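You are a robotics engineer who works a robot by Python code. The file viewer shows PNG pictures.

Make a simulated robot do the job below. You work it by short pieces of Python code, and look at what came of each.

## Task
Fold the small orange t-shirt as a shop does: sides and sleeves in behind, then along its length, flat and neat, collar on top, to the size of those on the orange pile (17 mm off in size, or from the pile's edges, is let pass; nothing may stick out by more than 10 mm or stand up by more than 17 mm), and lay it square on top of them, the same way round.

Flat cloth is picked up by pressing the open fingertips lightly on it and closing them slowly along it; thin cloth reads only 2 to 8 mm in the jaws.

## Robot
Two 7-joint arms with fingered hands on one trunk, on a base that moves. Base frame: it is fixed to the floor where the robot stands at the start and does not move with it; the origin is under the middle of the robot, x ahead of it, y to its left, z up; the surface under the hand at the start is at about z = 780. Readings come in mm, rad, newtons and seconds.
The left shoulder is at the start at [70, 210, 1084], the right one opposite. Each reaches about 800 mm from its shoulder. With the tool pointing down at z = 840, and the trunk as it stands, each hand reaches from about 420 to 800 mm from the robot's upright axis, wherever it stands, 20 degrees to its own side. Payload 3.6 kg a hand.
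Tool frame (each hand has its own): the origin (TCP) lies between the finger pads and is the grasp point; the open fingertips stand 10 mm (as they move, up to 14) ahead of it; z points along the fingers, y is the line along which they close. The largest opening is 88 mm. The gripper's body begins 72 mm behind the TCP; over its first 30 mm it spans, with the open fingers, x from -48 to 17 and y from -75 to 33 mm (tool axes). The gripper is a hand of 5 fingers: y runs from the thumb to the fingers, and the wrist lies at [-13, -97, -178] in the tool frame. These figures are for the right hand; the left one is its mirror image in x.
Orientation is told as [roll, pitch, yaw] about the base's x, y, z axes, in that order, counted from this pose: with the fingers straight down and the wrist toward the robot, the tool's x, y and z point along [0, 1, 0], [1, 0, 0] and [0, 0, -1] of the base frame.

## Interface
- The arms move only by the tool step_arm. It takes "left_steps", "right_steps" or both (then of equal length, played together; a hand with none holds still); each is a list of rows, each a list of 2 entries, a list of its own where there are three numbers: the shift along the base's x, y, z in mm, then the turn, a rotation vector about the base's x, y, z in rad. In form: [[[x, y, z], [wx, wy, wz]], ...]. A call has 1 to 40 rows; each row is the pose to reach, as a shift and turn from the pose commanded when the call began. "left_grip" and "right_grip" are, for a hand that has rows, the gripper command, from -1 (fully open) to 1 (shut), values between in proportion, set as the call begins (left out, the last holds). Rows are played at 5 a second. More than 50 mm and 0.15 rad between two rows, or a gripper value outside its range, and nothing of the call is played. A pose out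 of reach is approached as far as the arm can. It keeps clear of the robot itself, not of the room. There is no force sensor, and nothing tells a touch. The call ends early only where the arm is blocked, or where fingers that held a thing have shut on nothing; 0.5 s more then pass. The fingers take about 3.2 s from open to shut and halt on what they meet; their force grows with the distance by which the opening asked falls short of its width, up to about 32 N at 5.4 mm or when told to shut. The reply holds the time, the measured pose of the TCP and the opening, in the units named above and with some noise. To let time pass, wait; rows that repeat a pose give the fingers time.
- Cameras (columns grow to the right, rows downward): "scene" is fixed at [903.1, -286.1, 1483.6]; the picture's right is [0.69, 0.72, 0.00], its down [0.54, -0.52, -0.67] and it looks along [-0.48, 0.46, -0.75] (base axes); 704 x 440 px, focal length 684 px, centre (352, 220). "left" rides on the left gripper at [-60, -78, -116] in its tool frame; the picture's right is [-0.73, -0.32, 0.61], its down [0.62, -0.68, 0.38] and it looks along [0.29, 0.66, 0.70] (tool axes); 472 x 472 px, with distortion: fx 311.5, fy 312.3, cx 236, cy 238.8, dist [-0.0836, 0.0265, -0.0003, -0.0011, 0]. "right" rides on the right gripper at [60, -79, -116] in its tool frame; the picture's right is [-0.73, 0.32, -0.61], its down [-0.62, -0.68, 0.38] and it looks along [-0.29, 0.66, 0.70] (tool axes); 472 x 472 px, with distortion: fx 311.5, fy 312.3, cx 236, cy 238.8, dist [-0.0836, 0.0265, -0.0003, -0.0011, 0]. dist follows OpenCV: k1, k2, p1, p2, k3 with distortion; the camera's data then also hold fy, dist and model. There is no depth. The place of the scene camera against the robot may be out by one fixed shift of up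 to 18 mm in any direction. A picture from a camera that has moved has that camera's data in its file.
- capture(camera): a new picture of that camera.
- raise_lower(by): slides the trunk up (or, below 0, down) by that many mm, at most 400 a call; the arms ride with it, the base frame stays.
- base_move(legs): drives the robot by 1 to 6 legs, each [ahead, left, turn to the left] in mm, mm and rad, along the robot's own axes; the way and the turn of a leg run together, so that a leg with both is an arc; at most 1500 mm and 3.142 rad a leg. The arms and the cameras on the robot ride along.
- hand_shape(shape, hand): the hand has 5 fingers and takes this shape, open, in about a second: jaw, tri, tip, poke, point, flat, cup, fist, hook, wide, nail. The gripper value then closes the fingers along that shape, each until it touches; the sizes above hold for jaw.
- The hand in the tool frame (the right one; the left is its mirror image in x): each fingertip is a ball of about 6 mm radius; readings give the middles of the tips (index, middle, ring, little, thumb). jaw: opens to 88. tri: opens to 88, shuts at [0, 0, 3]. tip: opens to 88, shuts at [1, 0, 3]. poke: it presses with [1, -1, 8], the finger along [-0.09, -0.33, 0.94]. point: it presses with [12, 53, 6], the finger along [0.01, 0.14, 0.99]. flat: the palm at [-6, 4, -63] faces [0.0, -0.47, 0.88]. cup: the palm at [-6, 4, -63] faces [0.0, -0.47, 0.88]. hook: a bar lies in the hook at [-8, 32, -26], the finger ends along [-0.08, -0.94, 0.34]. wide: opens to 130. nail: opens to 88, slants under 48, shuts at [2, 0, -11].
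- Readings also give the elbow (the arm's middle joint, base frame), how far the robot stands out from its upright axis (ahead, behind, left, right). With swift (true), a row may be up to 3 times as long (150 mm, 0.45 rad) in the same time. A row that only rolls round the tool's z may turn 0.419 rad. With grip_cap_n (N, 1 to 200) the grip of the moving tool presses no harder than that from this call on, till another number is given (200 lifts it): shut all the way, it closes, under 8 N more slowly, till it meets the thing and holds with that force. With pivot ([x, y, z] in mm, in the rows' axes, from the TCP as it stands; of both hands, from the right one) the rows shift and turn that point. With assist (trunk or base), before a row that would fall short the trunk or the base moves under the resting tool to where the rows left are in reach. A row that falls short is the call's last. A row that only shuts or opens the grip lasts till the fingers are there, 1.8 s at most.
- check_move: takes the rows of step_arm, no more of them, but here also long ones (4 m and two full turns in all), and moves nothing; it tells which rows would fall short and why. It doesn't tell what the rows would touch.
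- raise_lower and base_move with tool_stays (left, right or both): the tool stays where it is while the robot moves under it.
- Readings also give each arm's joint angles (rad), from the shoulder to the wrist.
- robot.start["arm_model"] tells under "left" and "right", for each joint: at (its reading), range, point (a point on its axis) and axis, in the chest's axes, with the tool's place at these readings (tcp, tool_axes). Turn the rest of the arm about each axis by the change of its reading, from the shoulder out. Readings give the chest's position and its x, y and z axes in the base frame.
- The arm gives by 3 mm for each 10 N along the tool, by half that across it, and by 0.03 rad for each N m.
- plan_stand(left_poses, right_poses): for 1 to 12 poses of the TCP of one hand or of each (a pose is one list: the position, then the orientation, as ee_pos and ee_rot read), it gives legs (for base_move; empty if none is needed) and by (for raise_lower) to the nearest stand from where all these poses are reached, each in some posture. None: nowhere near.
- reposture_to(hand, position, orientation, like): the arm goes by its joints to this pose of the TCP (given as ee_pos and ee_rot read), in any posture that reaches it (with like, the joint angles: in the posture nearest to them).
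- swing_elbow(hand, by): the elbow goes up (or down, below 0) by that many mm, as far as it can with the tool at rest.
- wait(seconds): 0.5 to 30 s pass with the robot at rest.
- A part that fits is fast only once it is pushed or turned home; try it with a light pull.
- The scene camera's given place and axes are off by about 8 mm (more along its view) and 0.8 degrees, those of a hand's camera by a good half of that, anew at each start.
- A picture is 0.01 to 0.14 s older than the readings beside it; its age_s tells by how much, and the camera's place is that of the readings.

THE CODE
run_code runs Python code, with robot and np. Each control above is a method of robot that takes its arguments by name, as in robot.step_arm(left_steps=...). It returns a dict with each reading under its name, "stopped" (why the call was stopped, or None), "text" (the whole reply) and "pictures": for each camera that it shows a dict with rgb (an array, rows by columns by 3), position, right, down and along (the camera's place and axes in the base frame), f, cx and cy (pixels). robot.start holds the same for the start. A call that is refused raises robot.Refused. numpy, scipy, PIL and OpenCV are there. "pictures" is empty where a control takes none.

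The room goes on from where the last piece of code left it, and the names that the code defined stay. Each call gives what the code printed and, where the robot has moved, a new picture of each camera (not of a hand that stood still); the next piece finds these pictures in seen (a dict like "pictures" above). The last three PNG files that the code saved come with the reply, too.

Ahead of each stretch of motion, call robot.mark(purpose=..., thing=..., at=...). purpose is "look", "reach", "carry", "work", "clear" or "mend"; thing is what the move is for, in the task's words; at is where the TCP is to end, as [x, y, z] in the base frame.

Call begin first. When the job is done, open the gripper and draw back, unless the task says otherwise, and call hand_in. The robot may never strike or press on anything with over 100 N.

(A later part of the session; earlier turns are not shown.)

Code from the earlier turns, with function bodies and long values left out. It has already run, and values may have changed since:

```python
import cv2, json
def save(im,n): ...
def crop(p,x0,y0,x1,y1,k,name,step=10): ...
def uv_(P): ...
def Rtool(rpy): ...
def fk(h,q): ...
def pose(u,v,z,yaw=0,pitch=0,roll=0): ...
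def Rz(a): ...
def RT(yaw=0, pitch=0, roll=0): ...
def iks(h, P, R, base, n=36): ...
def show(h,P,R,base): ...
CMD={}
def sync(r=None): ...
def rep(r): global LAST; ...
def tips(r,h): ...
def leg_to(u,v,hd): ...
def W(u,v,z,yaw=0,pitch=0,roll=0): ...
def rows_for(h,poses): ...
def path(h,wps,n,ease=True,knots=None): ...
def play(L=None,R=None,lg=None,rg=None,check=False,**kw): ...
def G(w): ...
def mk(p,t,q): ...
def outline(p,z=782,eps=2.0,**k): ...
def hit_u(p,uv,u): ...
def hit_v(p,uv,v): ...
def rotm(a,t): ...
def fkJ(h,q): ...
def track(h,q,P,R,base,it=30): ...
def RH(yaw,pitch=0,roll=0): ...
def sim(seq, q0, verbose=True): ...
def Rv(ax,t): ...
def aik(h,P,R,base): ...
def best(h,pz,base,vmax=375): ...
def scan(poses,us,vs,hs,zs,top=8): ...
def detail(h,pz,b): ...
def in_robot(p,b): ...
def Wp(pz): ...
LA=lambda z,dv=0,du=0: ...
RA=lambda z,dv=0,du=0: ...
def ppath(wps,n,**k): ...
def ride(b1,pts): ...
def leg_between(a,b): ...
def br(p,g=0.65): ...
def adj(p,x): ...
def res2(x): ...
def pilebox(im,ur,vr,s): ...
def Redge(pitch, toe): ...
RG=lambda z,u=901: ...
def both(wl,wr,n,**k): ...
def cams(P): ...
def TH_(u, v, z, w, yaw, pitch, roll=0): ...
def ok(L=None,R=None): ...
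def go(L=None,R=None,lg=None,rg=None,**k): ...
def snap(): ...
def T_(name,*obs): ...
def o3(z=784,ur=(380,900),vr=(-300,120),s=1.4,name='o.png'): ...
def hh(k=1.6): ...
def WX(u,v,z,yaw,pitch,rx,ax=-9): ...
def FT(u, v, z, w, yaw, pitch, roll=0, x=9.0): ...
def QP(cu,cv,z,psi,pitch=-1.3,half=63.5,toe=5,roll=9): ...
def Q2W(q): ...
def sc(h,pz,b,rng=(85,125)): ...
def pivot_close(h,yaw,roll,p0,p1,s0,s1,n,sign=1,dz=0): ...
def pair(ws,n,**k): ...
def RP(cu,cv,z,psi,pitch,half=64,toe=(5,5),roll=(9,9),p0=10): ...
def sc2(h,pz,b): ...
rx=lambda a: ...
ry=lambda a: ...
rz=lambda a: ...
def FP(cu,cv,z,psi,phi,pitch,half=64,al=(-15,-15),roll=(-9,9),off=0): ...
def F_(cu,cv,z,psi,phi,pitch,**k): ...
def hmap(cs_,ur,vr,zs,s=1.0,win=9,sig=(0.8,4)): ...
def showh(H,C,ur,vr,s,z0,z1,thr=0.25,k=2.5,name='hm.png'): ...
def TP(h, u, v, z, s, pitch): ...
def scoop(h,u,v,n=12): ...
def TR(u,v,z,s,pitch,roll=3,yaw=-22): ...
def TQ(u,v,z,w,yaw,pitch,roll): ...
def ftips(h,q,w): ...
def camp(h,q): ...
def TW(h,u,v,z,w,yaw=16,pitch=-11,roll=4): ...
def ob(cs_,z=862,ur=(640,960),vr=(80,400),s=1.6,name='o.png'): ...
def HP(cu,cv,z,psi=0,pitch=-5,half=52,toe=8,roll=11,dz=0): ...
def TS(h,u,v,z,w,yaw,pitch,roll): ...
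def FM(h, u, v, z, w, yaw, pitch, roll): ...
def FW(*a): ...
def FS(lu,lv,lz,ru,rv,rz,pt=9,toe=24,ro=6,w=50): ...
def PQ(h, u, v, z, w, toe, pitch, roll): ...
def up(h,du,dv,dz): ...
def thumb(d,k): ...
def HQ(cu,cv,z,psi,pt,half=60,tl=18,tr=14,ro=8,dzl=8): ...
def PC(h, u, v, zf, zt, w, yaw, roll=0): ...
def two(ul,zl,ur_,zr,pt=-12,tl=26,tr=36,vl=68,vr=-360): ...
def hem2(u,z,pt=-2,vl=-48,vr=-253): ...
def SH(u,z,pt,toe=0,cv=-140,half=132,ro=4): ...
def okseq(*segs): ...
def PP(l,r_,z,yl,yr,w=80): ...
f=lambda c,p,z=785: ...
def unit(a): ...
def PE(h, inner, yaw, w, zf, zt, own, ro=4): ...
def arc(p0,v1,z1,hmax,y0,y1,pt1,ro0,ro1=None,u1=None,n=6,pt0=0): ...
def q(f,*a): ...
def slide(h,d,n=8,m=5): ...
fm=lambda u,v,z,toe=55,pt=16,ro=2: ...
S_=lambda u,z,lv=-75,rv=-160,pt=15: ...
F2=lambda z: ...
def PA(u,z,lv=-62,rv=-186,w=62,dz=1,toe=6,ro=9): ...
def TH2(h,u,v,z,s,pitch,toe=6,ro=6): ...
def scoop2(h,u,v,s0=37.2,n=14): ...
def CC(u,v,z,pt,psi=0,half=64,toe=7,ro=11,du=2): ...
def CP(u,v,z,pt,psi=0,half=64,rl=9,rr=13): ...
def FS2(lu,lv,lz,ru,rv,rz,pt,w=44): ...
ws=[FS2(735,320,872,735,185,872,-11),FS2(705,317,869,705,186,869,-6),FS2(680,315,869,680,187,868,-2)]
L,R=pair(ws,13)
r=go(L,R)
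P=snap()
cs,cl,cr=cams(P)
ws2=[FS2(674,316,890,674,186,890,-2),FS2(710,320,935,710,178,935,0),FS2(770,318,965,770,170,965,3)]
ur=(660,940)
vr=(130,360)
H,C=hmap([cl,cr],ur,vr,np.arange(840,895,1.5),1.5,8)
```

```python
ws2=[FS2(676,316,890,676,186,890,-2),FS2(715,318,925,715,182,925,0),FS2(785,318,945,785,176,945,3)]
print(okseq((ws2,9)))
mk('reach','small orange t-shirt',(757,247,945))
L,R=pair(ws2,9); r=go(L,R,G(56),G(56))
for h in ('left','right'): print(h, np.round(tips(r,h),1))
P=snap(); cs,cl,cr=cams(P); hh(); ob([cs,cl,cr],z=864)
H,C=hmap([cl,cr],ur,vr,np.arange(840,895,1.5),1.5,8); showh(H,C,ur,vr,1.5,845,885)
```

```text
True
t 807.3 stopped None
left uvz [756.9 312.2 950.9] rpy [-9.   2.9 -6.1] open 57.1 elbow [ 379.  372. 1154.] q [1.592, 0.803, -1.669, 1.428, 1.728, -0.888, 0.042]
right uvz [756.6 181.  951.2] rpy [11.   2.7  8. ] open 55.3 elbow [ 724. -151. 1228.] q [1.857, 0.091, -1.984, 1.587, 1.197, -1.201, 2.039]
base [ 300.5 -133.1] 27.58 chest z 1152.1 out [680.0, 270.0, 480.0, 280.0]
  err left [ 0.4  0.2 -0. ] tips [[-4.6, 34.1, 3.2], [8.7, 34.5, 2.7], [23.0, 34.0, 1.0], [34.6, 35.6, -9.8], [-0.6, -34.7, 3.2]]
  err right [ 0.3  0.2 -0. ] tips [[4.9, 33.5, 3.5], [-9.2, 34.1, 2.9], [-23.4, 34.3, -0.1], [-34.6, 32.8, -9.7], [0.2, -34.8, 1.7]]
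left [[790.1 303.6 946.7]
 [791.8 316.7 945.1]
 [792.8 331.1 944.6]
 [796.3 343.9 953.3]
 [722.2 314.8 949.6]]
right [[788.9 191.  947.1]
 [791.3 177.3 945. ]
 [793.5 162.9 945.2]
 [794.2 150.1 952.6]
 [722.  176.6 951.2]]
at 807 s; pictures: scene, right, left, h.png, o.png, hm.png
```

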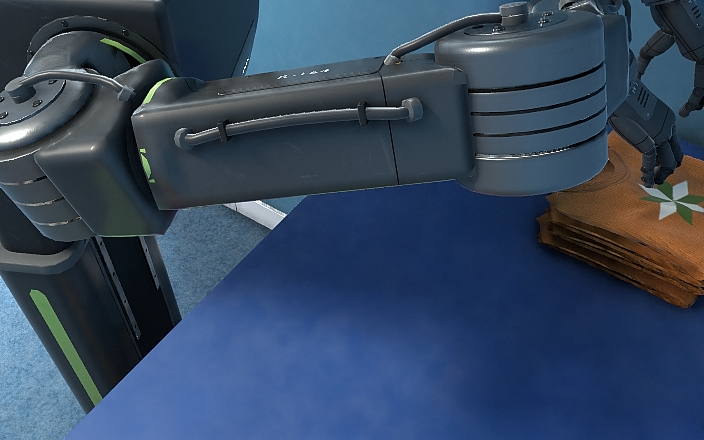

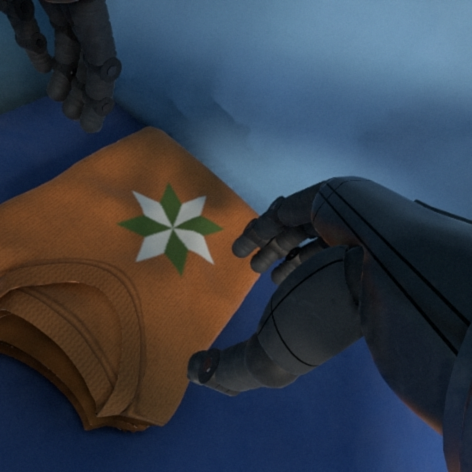

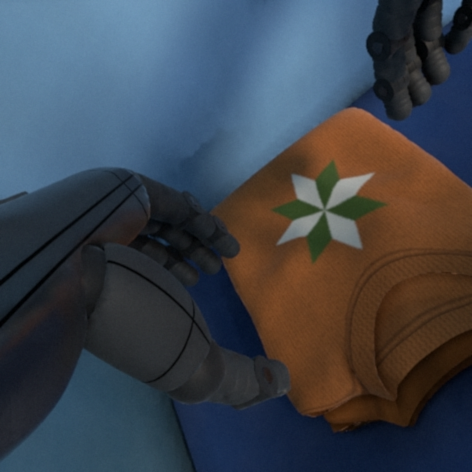

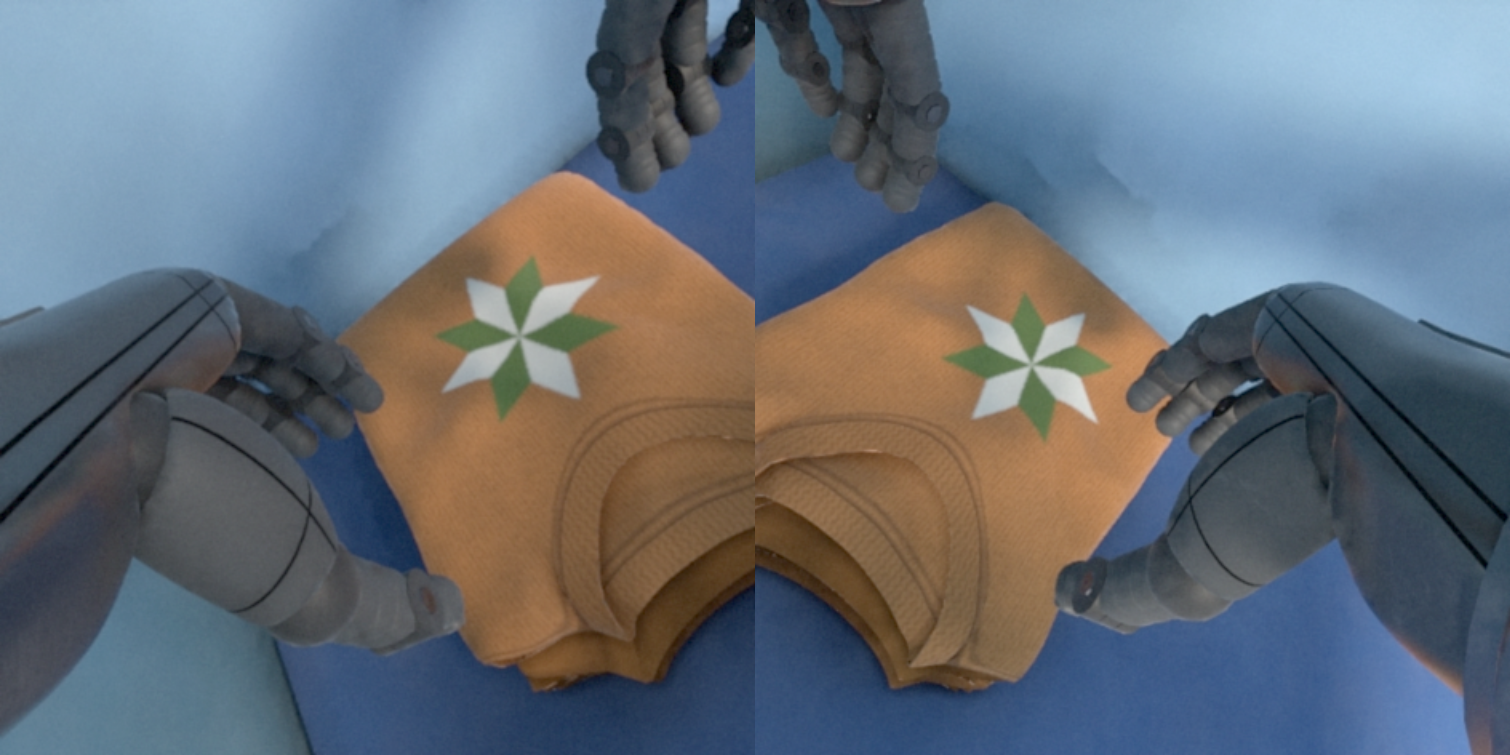

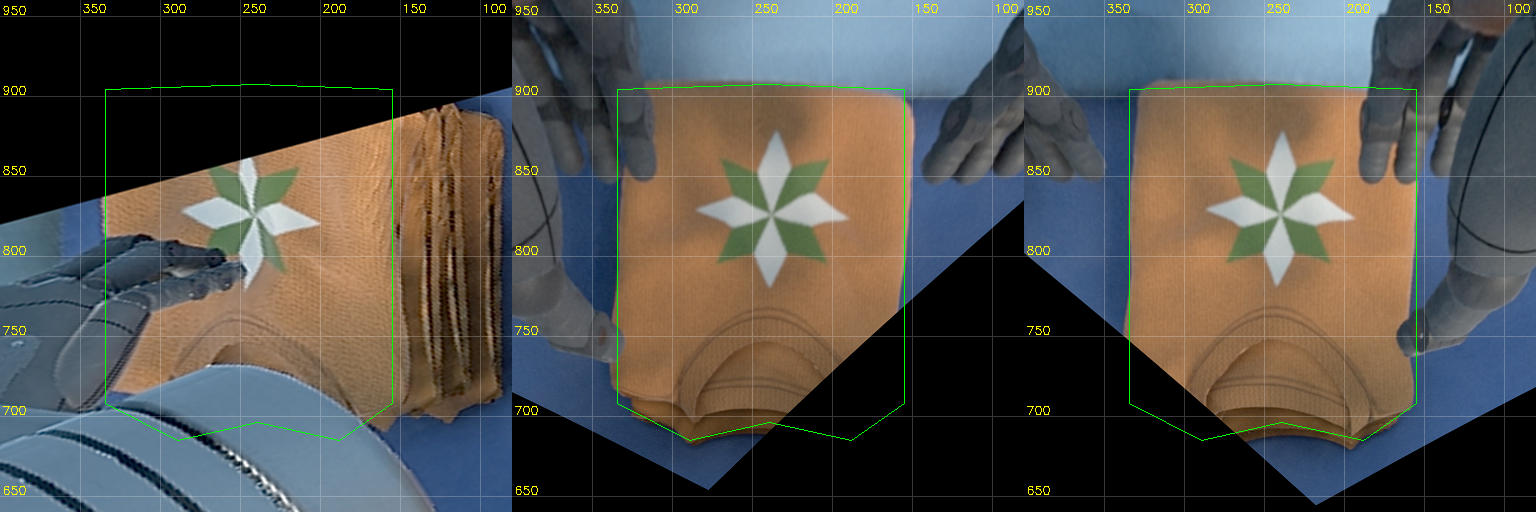

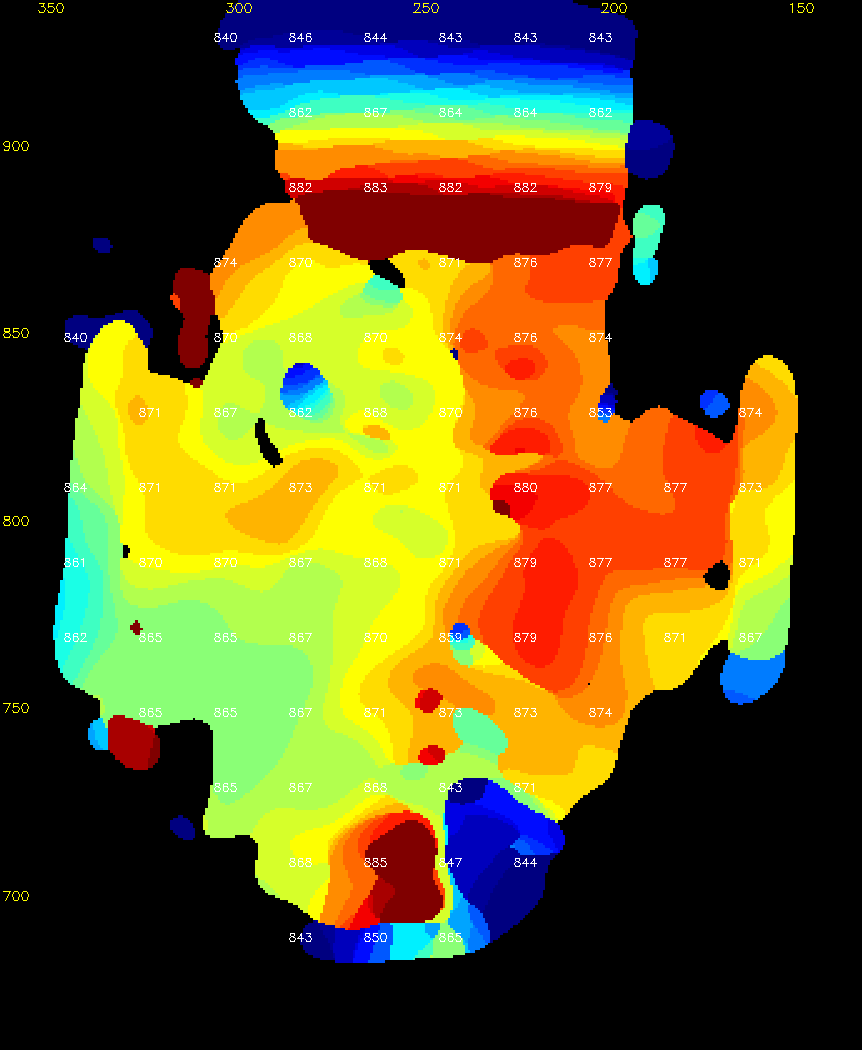

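```python
P1=P; cl1,cr1,cs1=cl,cr,cs
kw=dict(lv=310,rv=212,w=56,dz=0,toe=8,ro=12)
a=[PA(800,905,**kw),PA(810,882,**kw)]; b=[PA(810,859,**kw)]
print(okseq((a,5),(b,5),([PA(810,890,**kw),PA(851,890,**kw),PA(851,859,**kw)],8)))
mk('work','small orange t-shirt',(810,260,862))
L0,R0=pair(a,5); sv=dict(CMD); CMD['left'],CMD['right']=L0[-1],R0[-1]; L1,R1=pair(b,5); CMD.update(sv)
r=go(L0+L1,R0+R1)
for h in ('left','right'): print(h, np.round(tips(r,h),1))
P=snap(); cs,cl,cr=cams(P); hh()
```

```text
True
t 809.9 stopped None
left uvz [810.6 310.9 862.2] rpy [-12.1  -0.1  -8. ] open 57.1 elbow [ 435.  336. 1097.] q [1.37, 0.579, -1.602, 1.025, 1.883, -0.768, -0.288]
right uvz [810.5 211.  863.9] rpy [12.   0.   8.1] open 55.1 elbow [ 718. -123. 1151.] q [1.611, 0.0, -2.035, 1.246, 1.014, -1.052, 1.958]
base [ 300.6 -133.1] 27.58 chest z 1152.2 out [720.0, 270.0, 420.0, 270.0]
  err left [0.6 0.4 0.6] tips [[-4.6, 34.1, 3.2], [8.7, 34.5, 2.7], [23.0, 34.0, 1.0], [34.6, 35.6, -9.8], [-0.6, -34.7, 3.2]]
  err right [ 0.5 -0.5  2.3] tips [[4.9, 33.5, 3.5], [-9.2, 34.1, 2.9], [-23.4, 34.3, -0.1], [-34.6, 32.8, -9.7], [0.2, -34.8, 1.7]]
left [[843.7 301.1 860.1]
 [845.9 314.  857.8]
 [847.4 328.3 856.5]
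 [850.9 341.5 864.6]
 [776.1 314.5 859.1]]
right [[842.9 221.2 861.5]
 [845.5 207.5 859.2]
 [847.7 193.1 859.1]
 [848.1 180.1 866.2]
 [776.  206.6 862.3]]
at 810 s; pictures: scene, right, left, h.png
```

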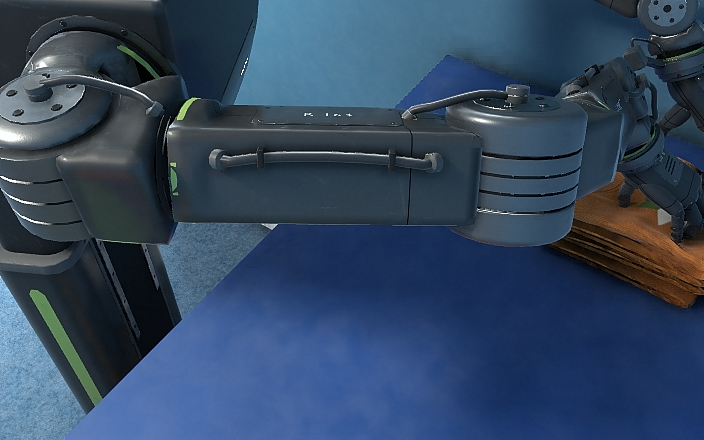

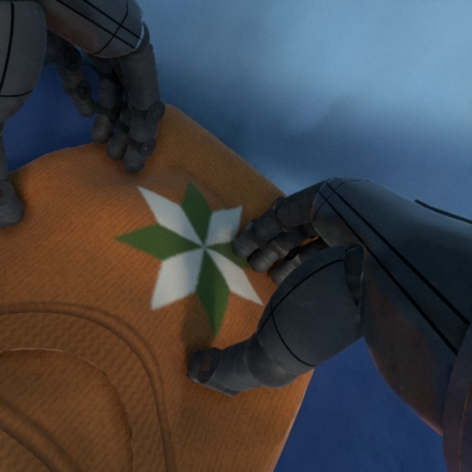

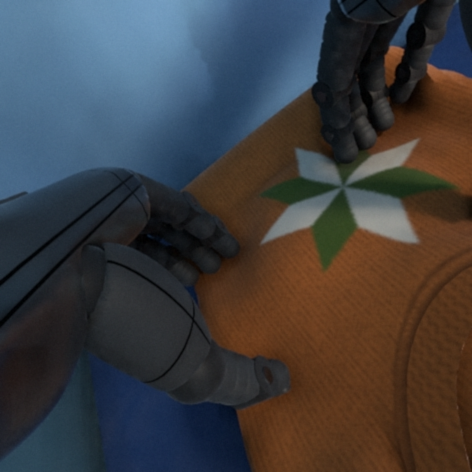

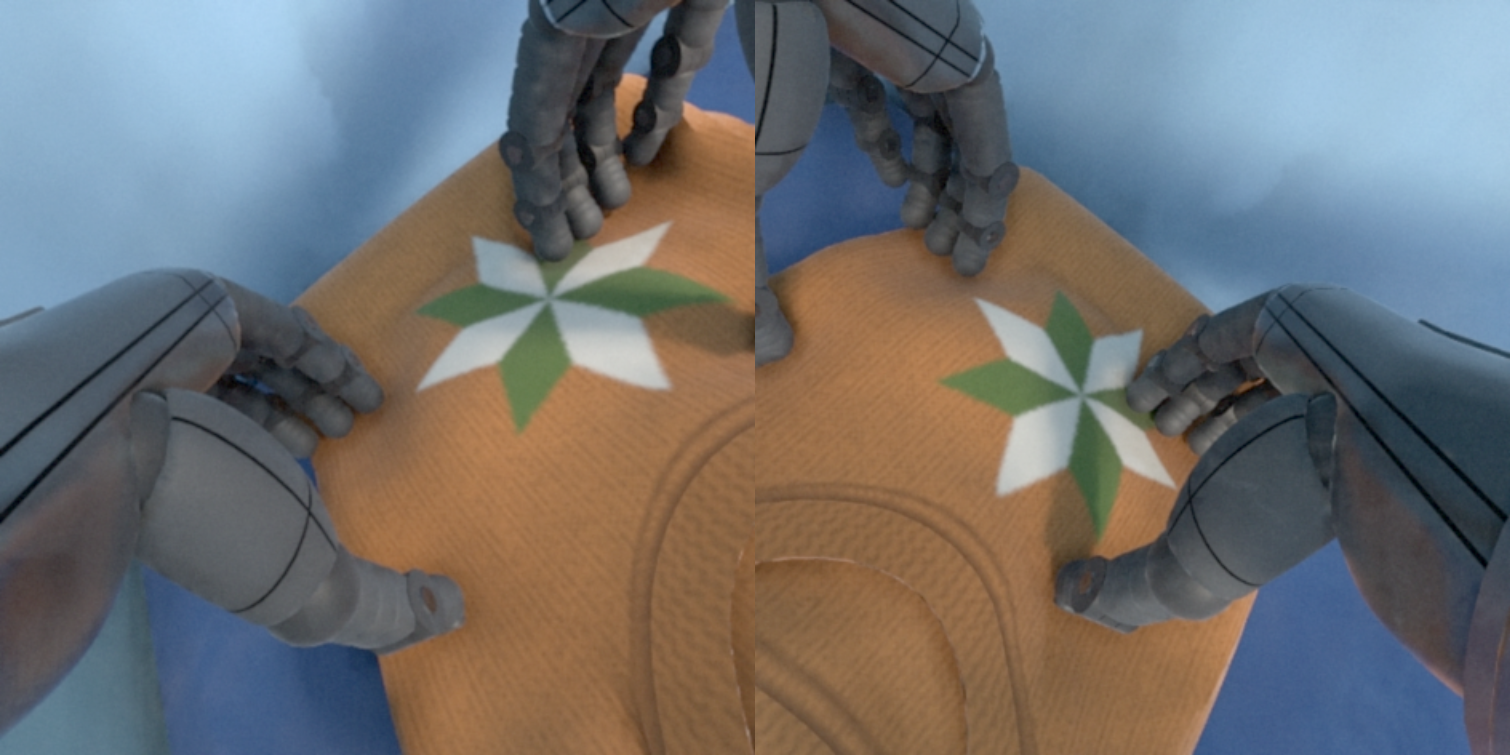

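```python
a=[PA(810,885,**kw),PA(822,920,**kw)]
mk('work','small orange t-shirt',(822,260,922))
L,R=pair(a,6); r=go(L,R)
P=snap(); cs,cl,cr=cams(P); hh(); ob([cs,cl,cr],z=866)
H,C=hmap([cl,cr],ur,vr,np.arange(840,895,1.5),1.5,8); showh(H,C,ur,vr,1.5,845,885)
```

```text
t 811.7 stopped None
left uvz [822.6 311.5 922.4] rpy [-12.2   0.1  -8. ] open 57.6 elbow [ 441.  337. 1125.] q [1.468, 0.569, -1.571, 1.025, 1.869, -0.878, -0.229]
right uvz [822.3 211.8 922.5] rpy [12.   0.1  8.1] open 55.4 elbow [ 722. -132. 1185.] q [1.712, 0.035, -1.977, 1.271, 1.114, -1.1, 1.866]
base [ 300.6 -133.1] 27.58 chest z 1152.6 out [740.0, 270.0, 420.0, 270.0]
  err left [ 0.6  0.9 -0.2] tips [[-4.6, 34.1, 3.2], [8.7, 34.5, 3.9], [23.0, 34.0, 1.0], [34.6, 35.6, -9.8], [-0.6, -34.7, 3.2]]
  err right [ 0.2  0.3 -0.1] tips [[4.7, 33.9, 3.5], [-9.2, 34.1, 4.2], [-23.4, 34.3, -0.1], [-35.5, 35.7, -10.7], [0.2, -34.8, 1.7]]
at 812 s; pictures: scene, right, left, h.png, o.png, hm.png
```

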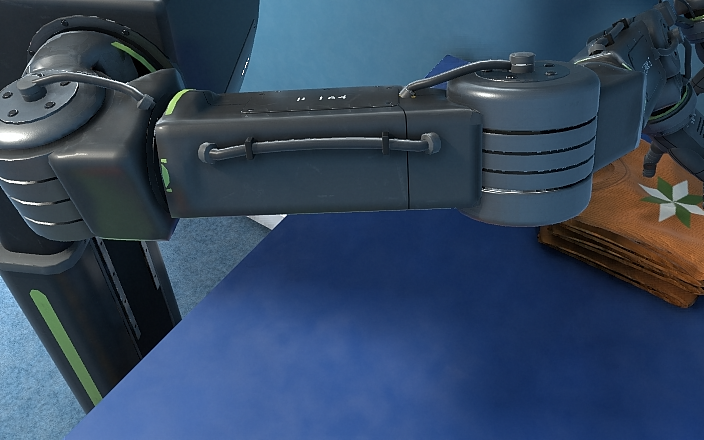

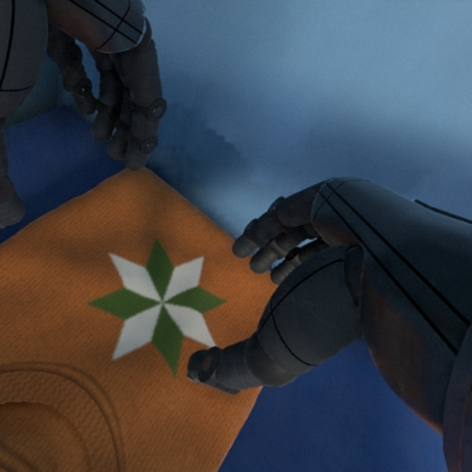

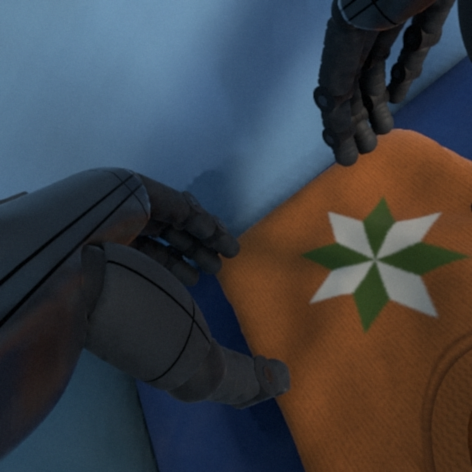

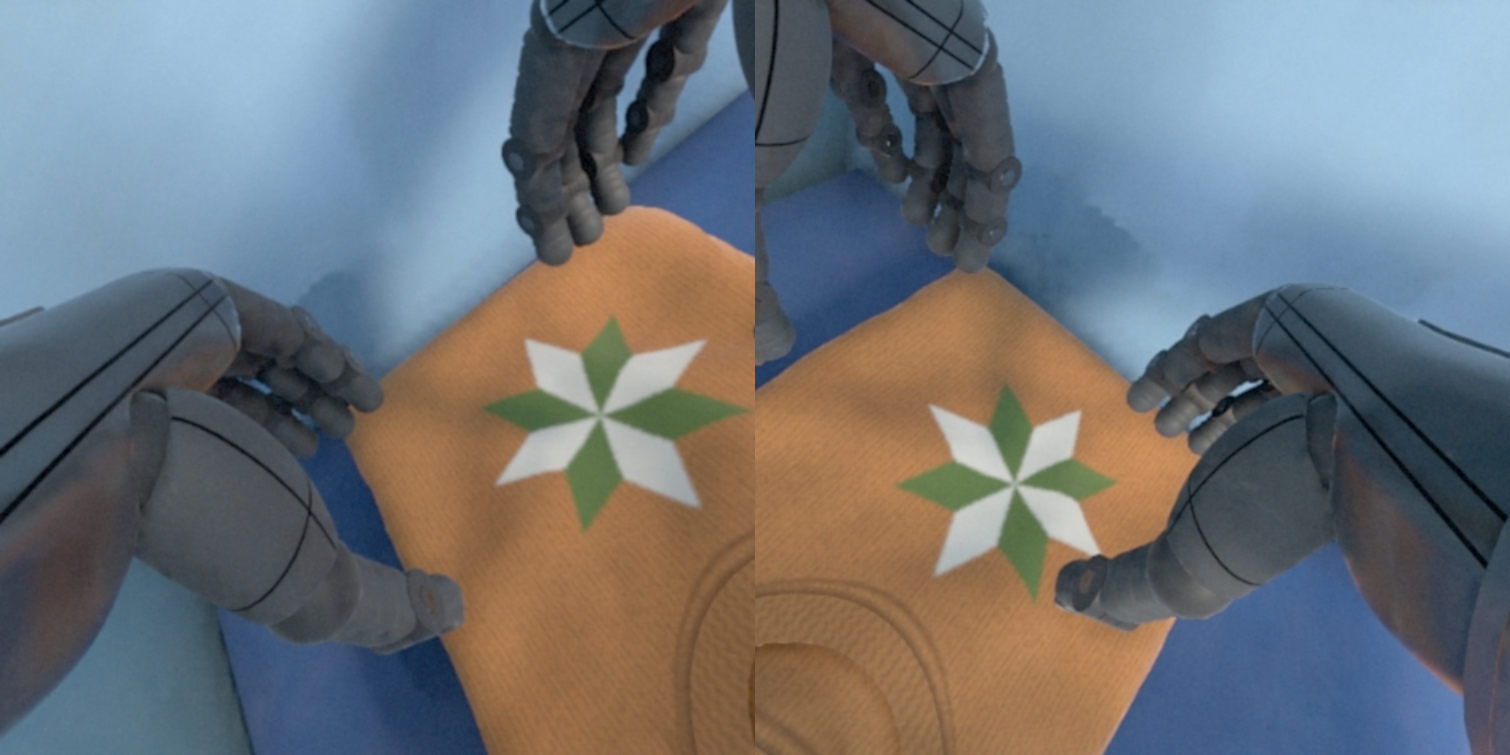

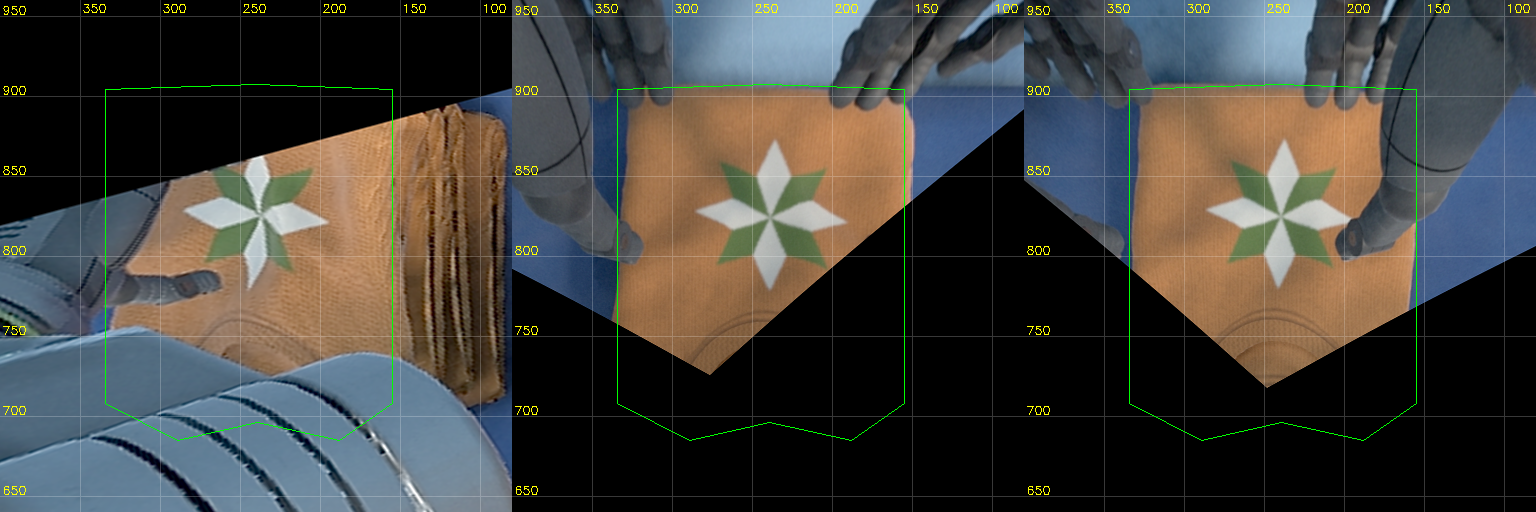

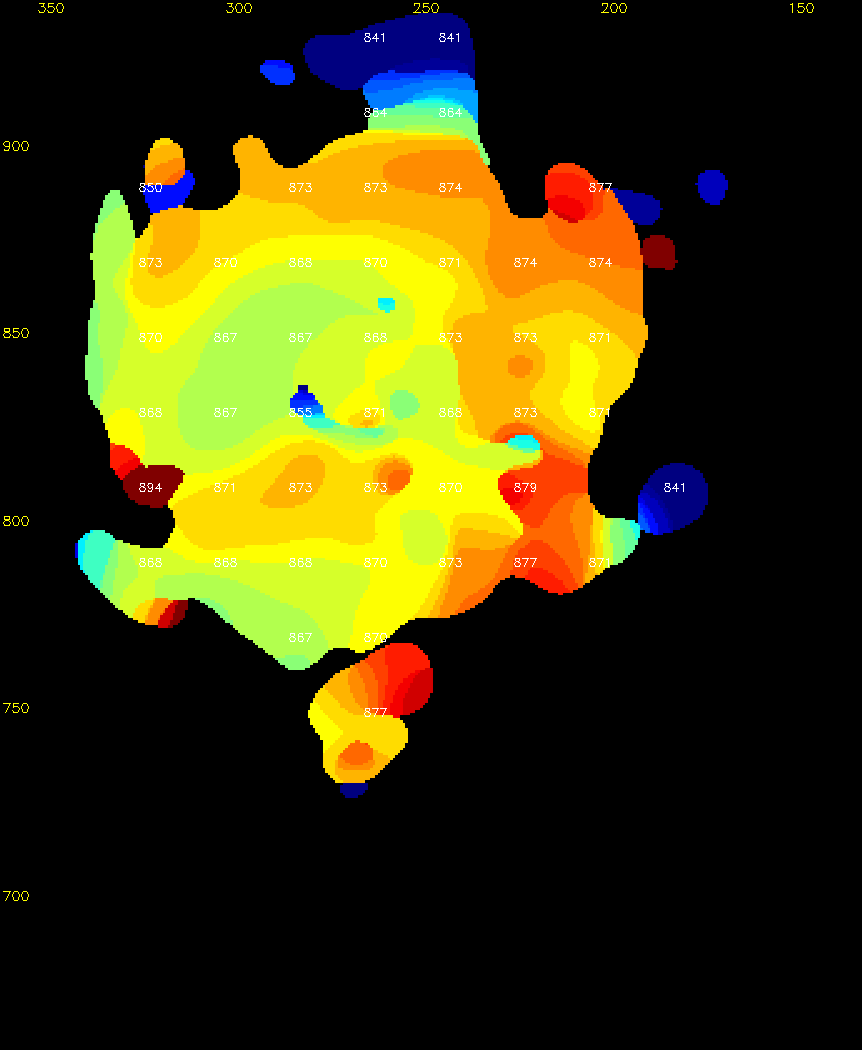

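```python
def FLT(h,u,v,z,toe,pt,ro=0,tip=(-9,88,-17)):
    s=1 if h=='right' else -1
    Rm=RT(s*toe,pt,s*ro); return Q2W((np.array([u,v,z])-Rm@np.array([tip[0]*s,tip[1],tip[2]]),Rm))
for pt in (-20,-27):
  for toe in (8,15):
    hov=[FLT('left',895,295,915,toe,pt),FLT('right',895,195,915,toe,pt)]; dn=[FLT('left',895,295,858,toe,pt),FLT('right',895,195,858,toe,pt)]
    print(pt,toe,[uv_(x[0]).round() for x in dn],okseq(([hov],6),([dn],4)))
    print('  cams',[uv_(x[0]+x[1]@np.array([s*60,-79,-116])).round() for x,s in zip(dn,(-1,1))],'wrist',[uv_(x[0]+x[1]@np.array([-s*13,-97,-178])).round() for x,s in zip(dn,(-1,1))])
print('flat' in str(robot.start['text']), robot.start['text'][:1500])
```

```text
-20 8 [array([818., 297., 812.]), array([818., 193., 812.])] True
  cams [array([696., 253., 894.]), array([696., 237., 894.])] wrist [array([669., 331., 946.]), array([669., 159., 946.])]
-20 15 [array([818., 306., 812.]), array([818., 184., 812.])] True
  cams [array([693., 278., 894.]), array([693., 212., 894.])] wrist [array([675., 358., 946.]), array([675., 132., 946.])]
-27 8 [array([824., 296., 803.]), array([824., 194., 803.])] True
  cams [array([694., 254., 870.]), array([694., 236., 870.])] wrist [array([660., 332., 917.]), array([660., 158., 917.])]
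-27 15 [array([824., 305., 803.]), array([824., 185., 803.])] True
  cams [array([690., 278., 870.]), array([690., 212., 870.])] wrist [array([666., 360., 917.]), array([666., 130., 917.])]
False time: 0.0
left_ee_pos: [462.6, 204.7, 1036.2]
left_ee_rot: [0.0, 0.0, 0.0]
left_opening: 87.7
left_shape: jaw
left_fingertips: [[-5.0, 48.9, 1.8], [8.9, 49.2, 3.3], [23.0, 49.8, -0.8], [35.7, 48.0, -15.4], [0.1, -50.2, 1.7]]
left_joint angles: [2.496, 1.005, -2.159, 2.21, 1.48, -1.201, 1.178]
left_elbow: [194.0, 456.0, 1222.0]
right_ee_pos: [484.4, -220.3, 1052.7]
right_ee_rot: [0.0, 0.002, -0.002]
right_opening: 87.7
right_shape: jaw
right_fingertips: [[5.6, 48.7, 1.9], [-8.6, 49.8, 3.4], [-21.9, 50.3, 0.2], [-36.5, 47.8, -16.5], [0.3, -50.1, 0.6]]
right_joint angles: [2.485, 1.004, -2.142, 2.1, 1.522, -1.204, 1.066]
right_elbow: [196.0, -456.0, 1222.0]
trunk travel left (down, up): [-620.0, 320.0]
robot x, y, heading: [-1.8, 1.1, 0.002]
stands out: [550.0, 270.0, 530.0, 530.0]
chest position: [2.4, 0.0, 1084.2]
chest axes: [[1.0, 0.0, -0.0022], [0.0, 1.0, 0.0], [0.0022, 0.0, 1.0]]
at 812 s; pictures: scene
```

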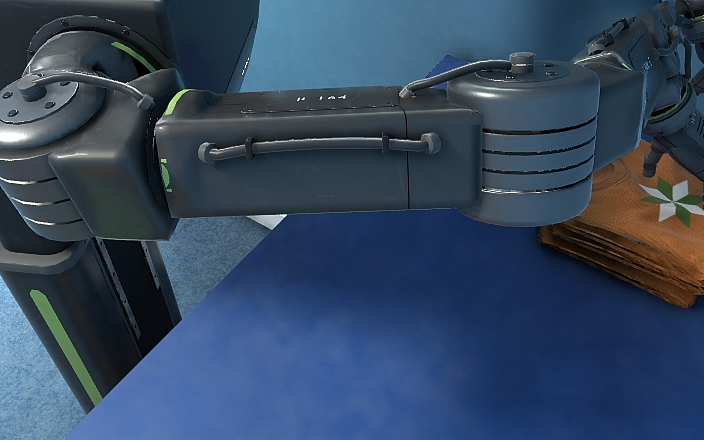

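```python
def seq(*segs):
    sv=dict(CMD); L=[];R=[]
    for ws,n in segs:
        if ws is None: L+=[CMD['left']]*n; R+=[CMD['right']]*n; continue
        l,r_=pair(ws,n); L+=l; R+=r_; CMD['left'],CMD['right']=l[-1],r_[-1]
    CMD.update(sv); return L,R
kw=dict(lv=293,rv=193,w=74,dz=0,toe=8,ro=12)
mk('work','small orange t-shirt',(846,243,862))
L,R=seq(([PA(842,905,**kw),PA(846,886,**kw)],5),([PA(846,858,**kw)],5))
r=go(L,R,G(74),G(74))
for h in ('left','right'): print(h, np.round(tips(r,h),1))
P=snap(); cs,cl,cr=cams(P); hh()
```

```text
t 814.2 stopped None
left uvz [847.  293.5 862.3] rpy [-12.1  -0.2  -7.9] open 73.3 elbow [ 473.  304. 1092.] q [1.361, 0.419, -1.566, 0.817, 1.897, -0.803, -0.342]
right uvz [846.3 192.2 862.8] rpy [12.  -0.1  8.1] open 73.8 elbow [ 728. -140. 1150.] q [1.606, 0.063, -2.046, 1.216, 1.021, -0.991, 1.888]
base [ 300.5 -133.1] 27.58 chest z 1152.8 out [750.0, 270.0, 370.0, 280.0]
  err left [ 0.9 -0.   1.7] tips [[-4.9, 44.0, 3.0], [8.7, 43.0, 3.2], [23.1, 42.5, -0.4], [35.8, 41.7, -12.6], [0.9, -44.9, 3.5]]
  err right [ 0.2 -0.2  2.2] tips [[4.9, 42.9, 3.8], [-8.7, 42.8, 2.6], [-23.2, 42.6, 0.7], [-36.1, 42.7, -13.3], [0.6, -43.7, 1.7]]
left [[889.8 282.1 860.6]
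 [890.7 295.4 857.5]
 [892.2 310.1 858. ]
 [893.4 325.1 867.3]
 [802.5 299.8 858.5]]
right [[888.  203.8 860.2]
 [889.8 190.4 858.5]
 [891.6 175.9 857.4]
 [893.9 160.5 868.4]
 [802.9 187.  861.2]]
at 814 s; pictures: scene, right, left, h.png
```

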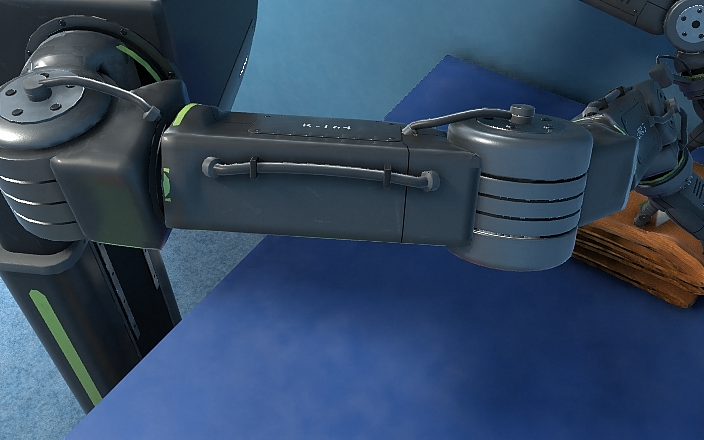

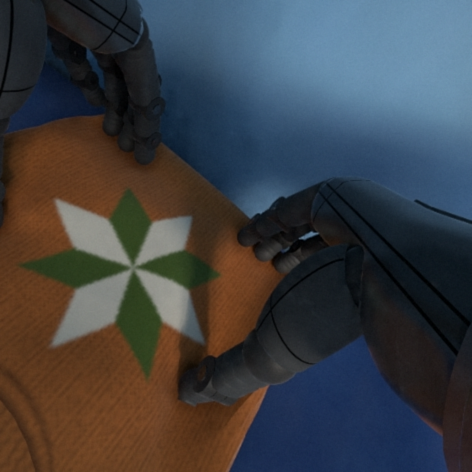

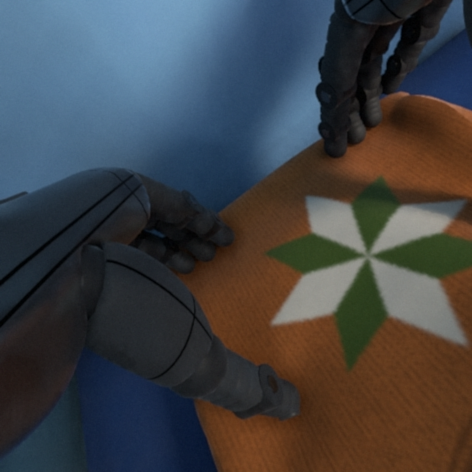

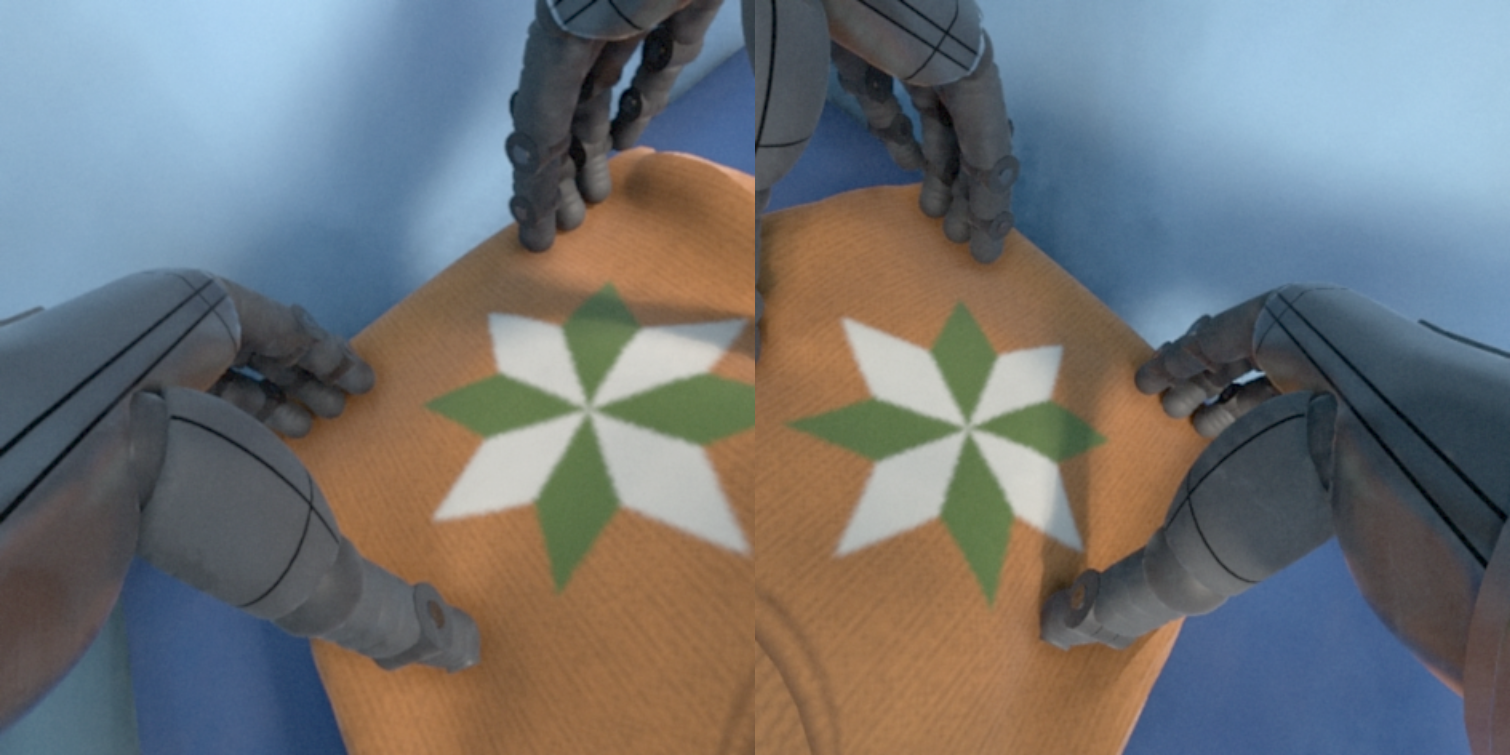

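```python
kw2=dict(kw,lv=322,rv=214)
L,R=seq(([PA(846,886,**kw),PA(842,925,**kw2)],7))
mk('work','small orange t-shirt',(842,268,927))
r=go(L,R)
P=snap(); cs,cl,cr=cams(P); hh(); ob([cs,cl,cr],z=866)
H,C=hmap([cl,cr],ur,vr,np.arange(840,895,1.5),1.5,8); showh(H,C,ur,vr,1.5,845,885)
```

```text
t 816.2 stopped None
left uvz [842.4 323.4 927.5] rpy [-12.2   0.   -8. ] open 74.1 elbow [ 466.  317. 1127.] q [1.485, 0.468, -1.578, 0.817, 1.96, -0.923, -0.354]
right uvz [842.1 213.9 927.6] rpy [11.9  0.1  8.1] open 73.8 elbow [ 722. -132. 1179.] q [1.693, 0.035, -1.948, 1.192, 1.126, -1.086, 1.78]
base [ 300.6 -133.1] 27.58 chest z 1152.1 out [760.0, 270.0, 380.0, 270.0]
  err left [ 0.3  0.8 -0.1] tips [[-4.9, 44.0, 3.0], [8.5, 43.0, 4.5], [23.3, 43.1, 1.4], [35.8, 41.7, -12.6], [-0.2, -43.0, 3.3]]
  err right [ 0.   0.5 -0. ] tips [[4.9, 42.5, 3.2], [-8.9, 43.4, 4.0], [-23.1, 43.4, 0.2], [-36.1, 42.7, -13.3], [0.6, -43.7, 1.7]]
at 816 s; pictures: scene, right, left, h.png, o.png, hm.png
```

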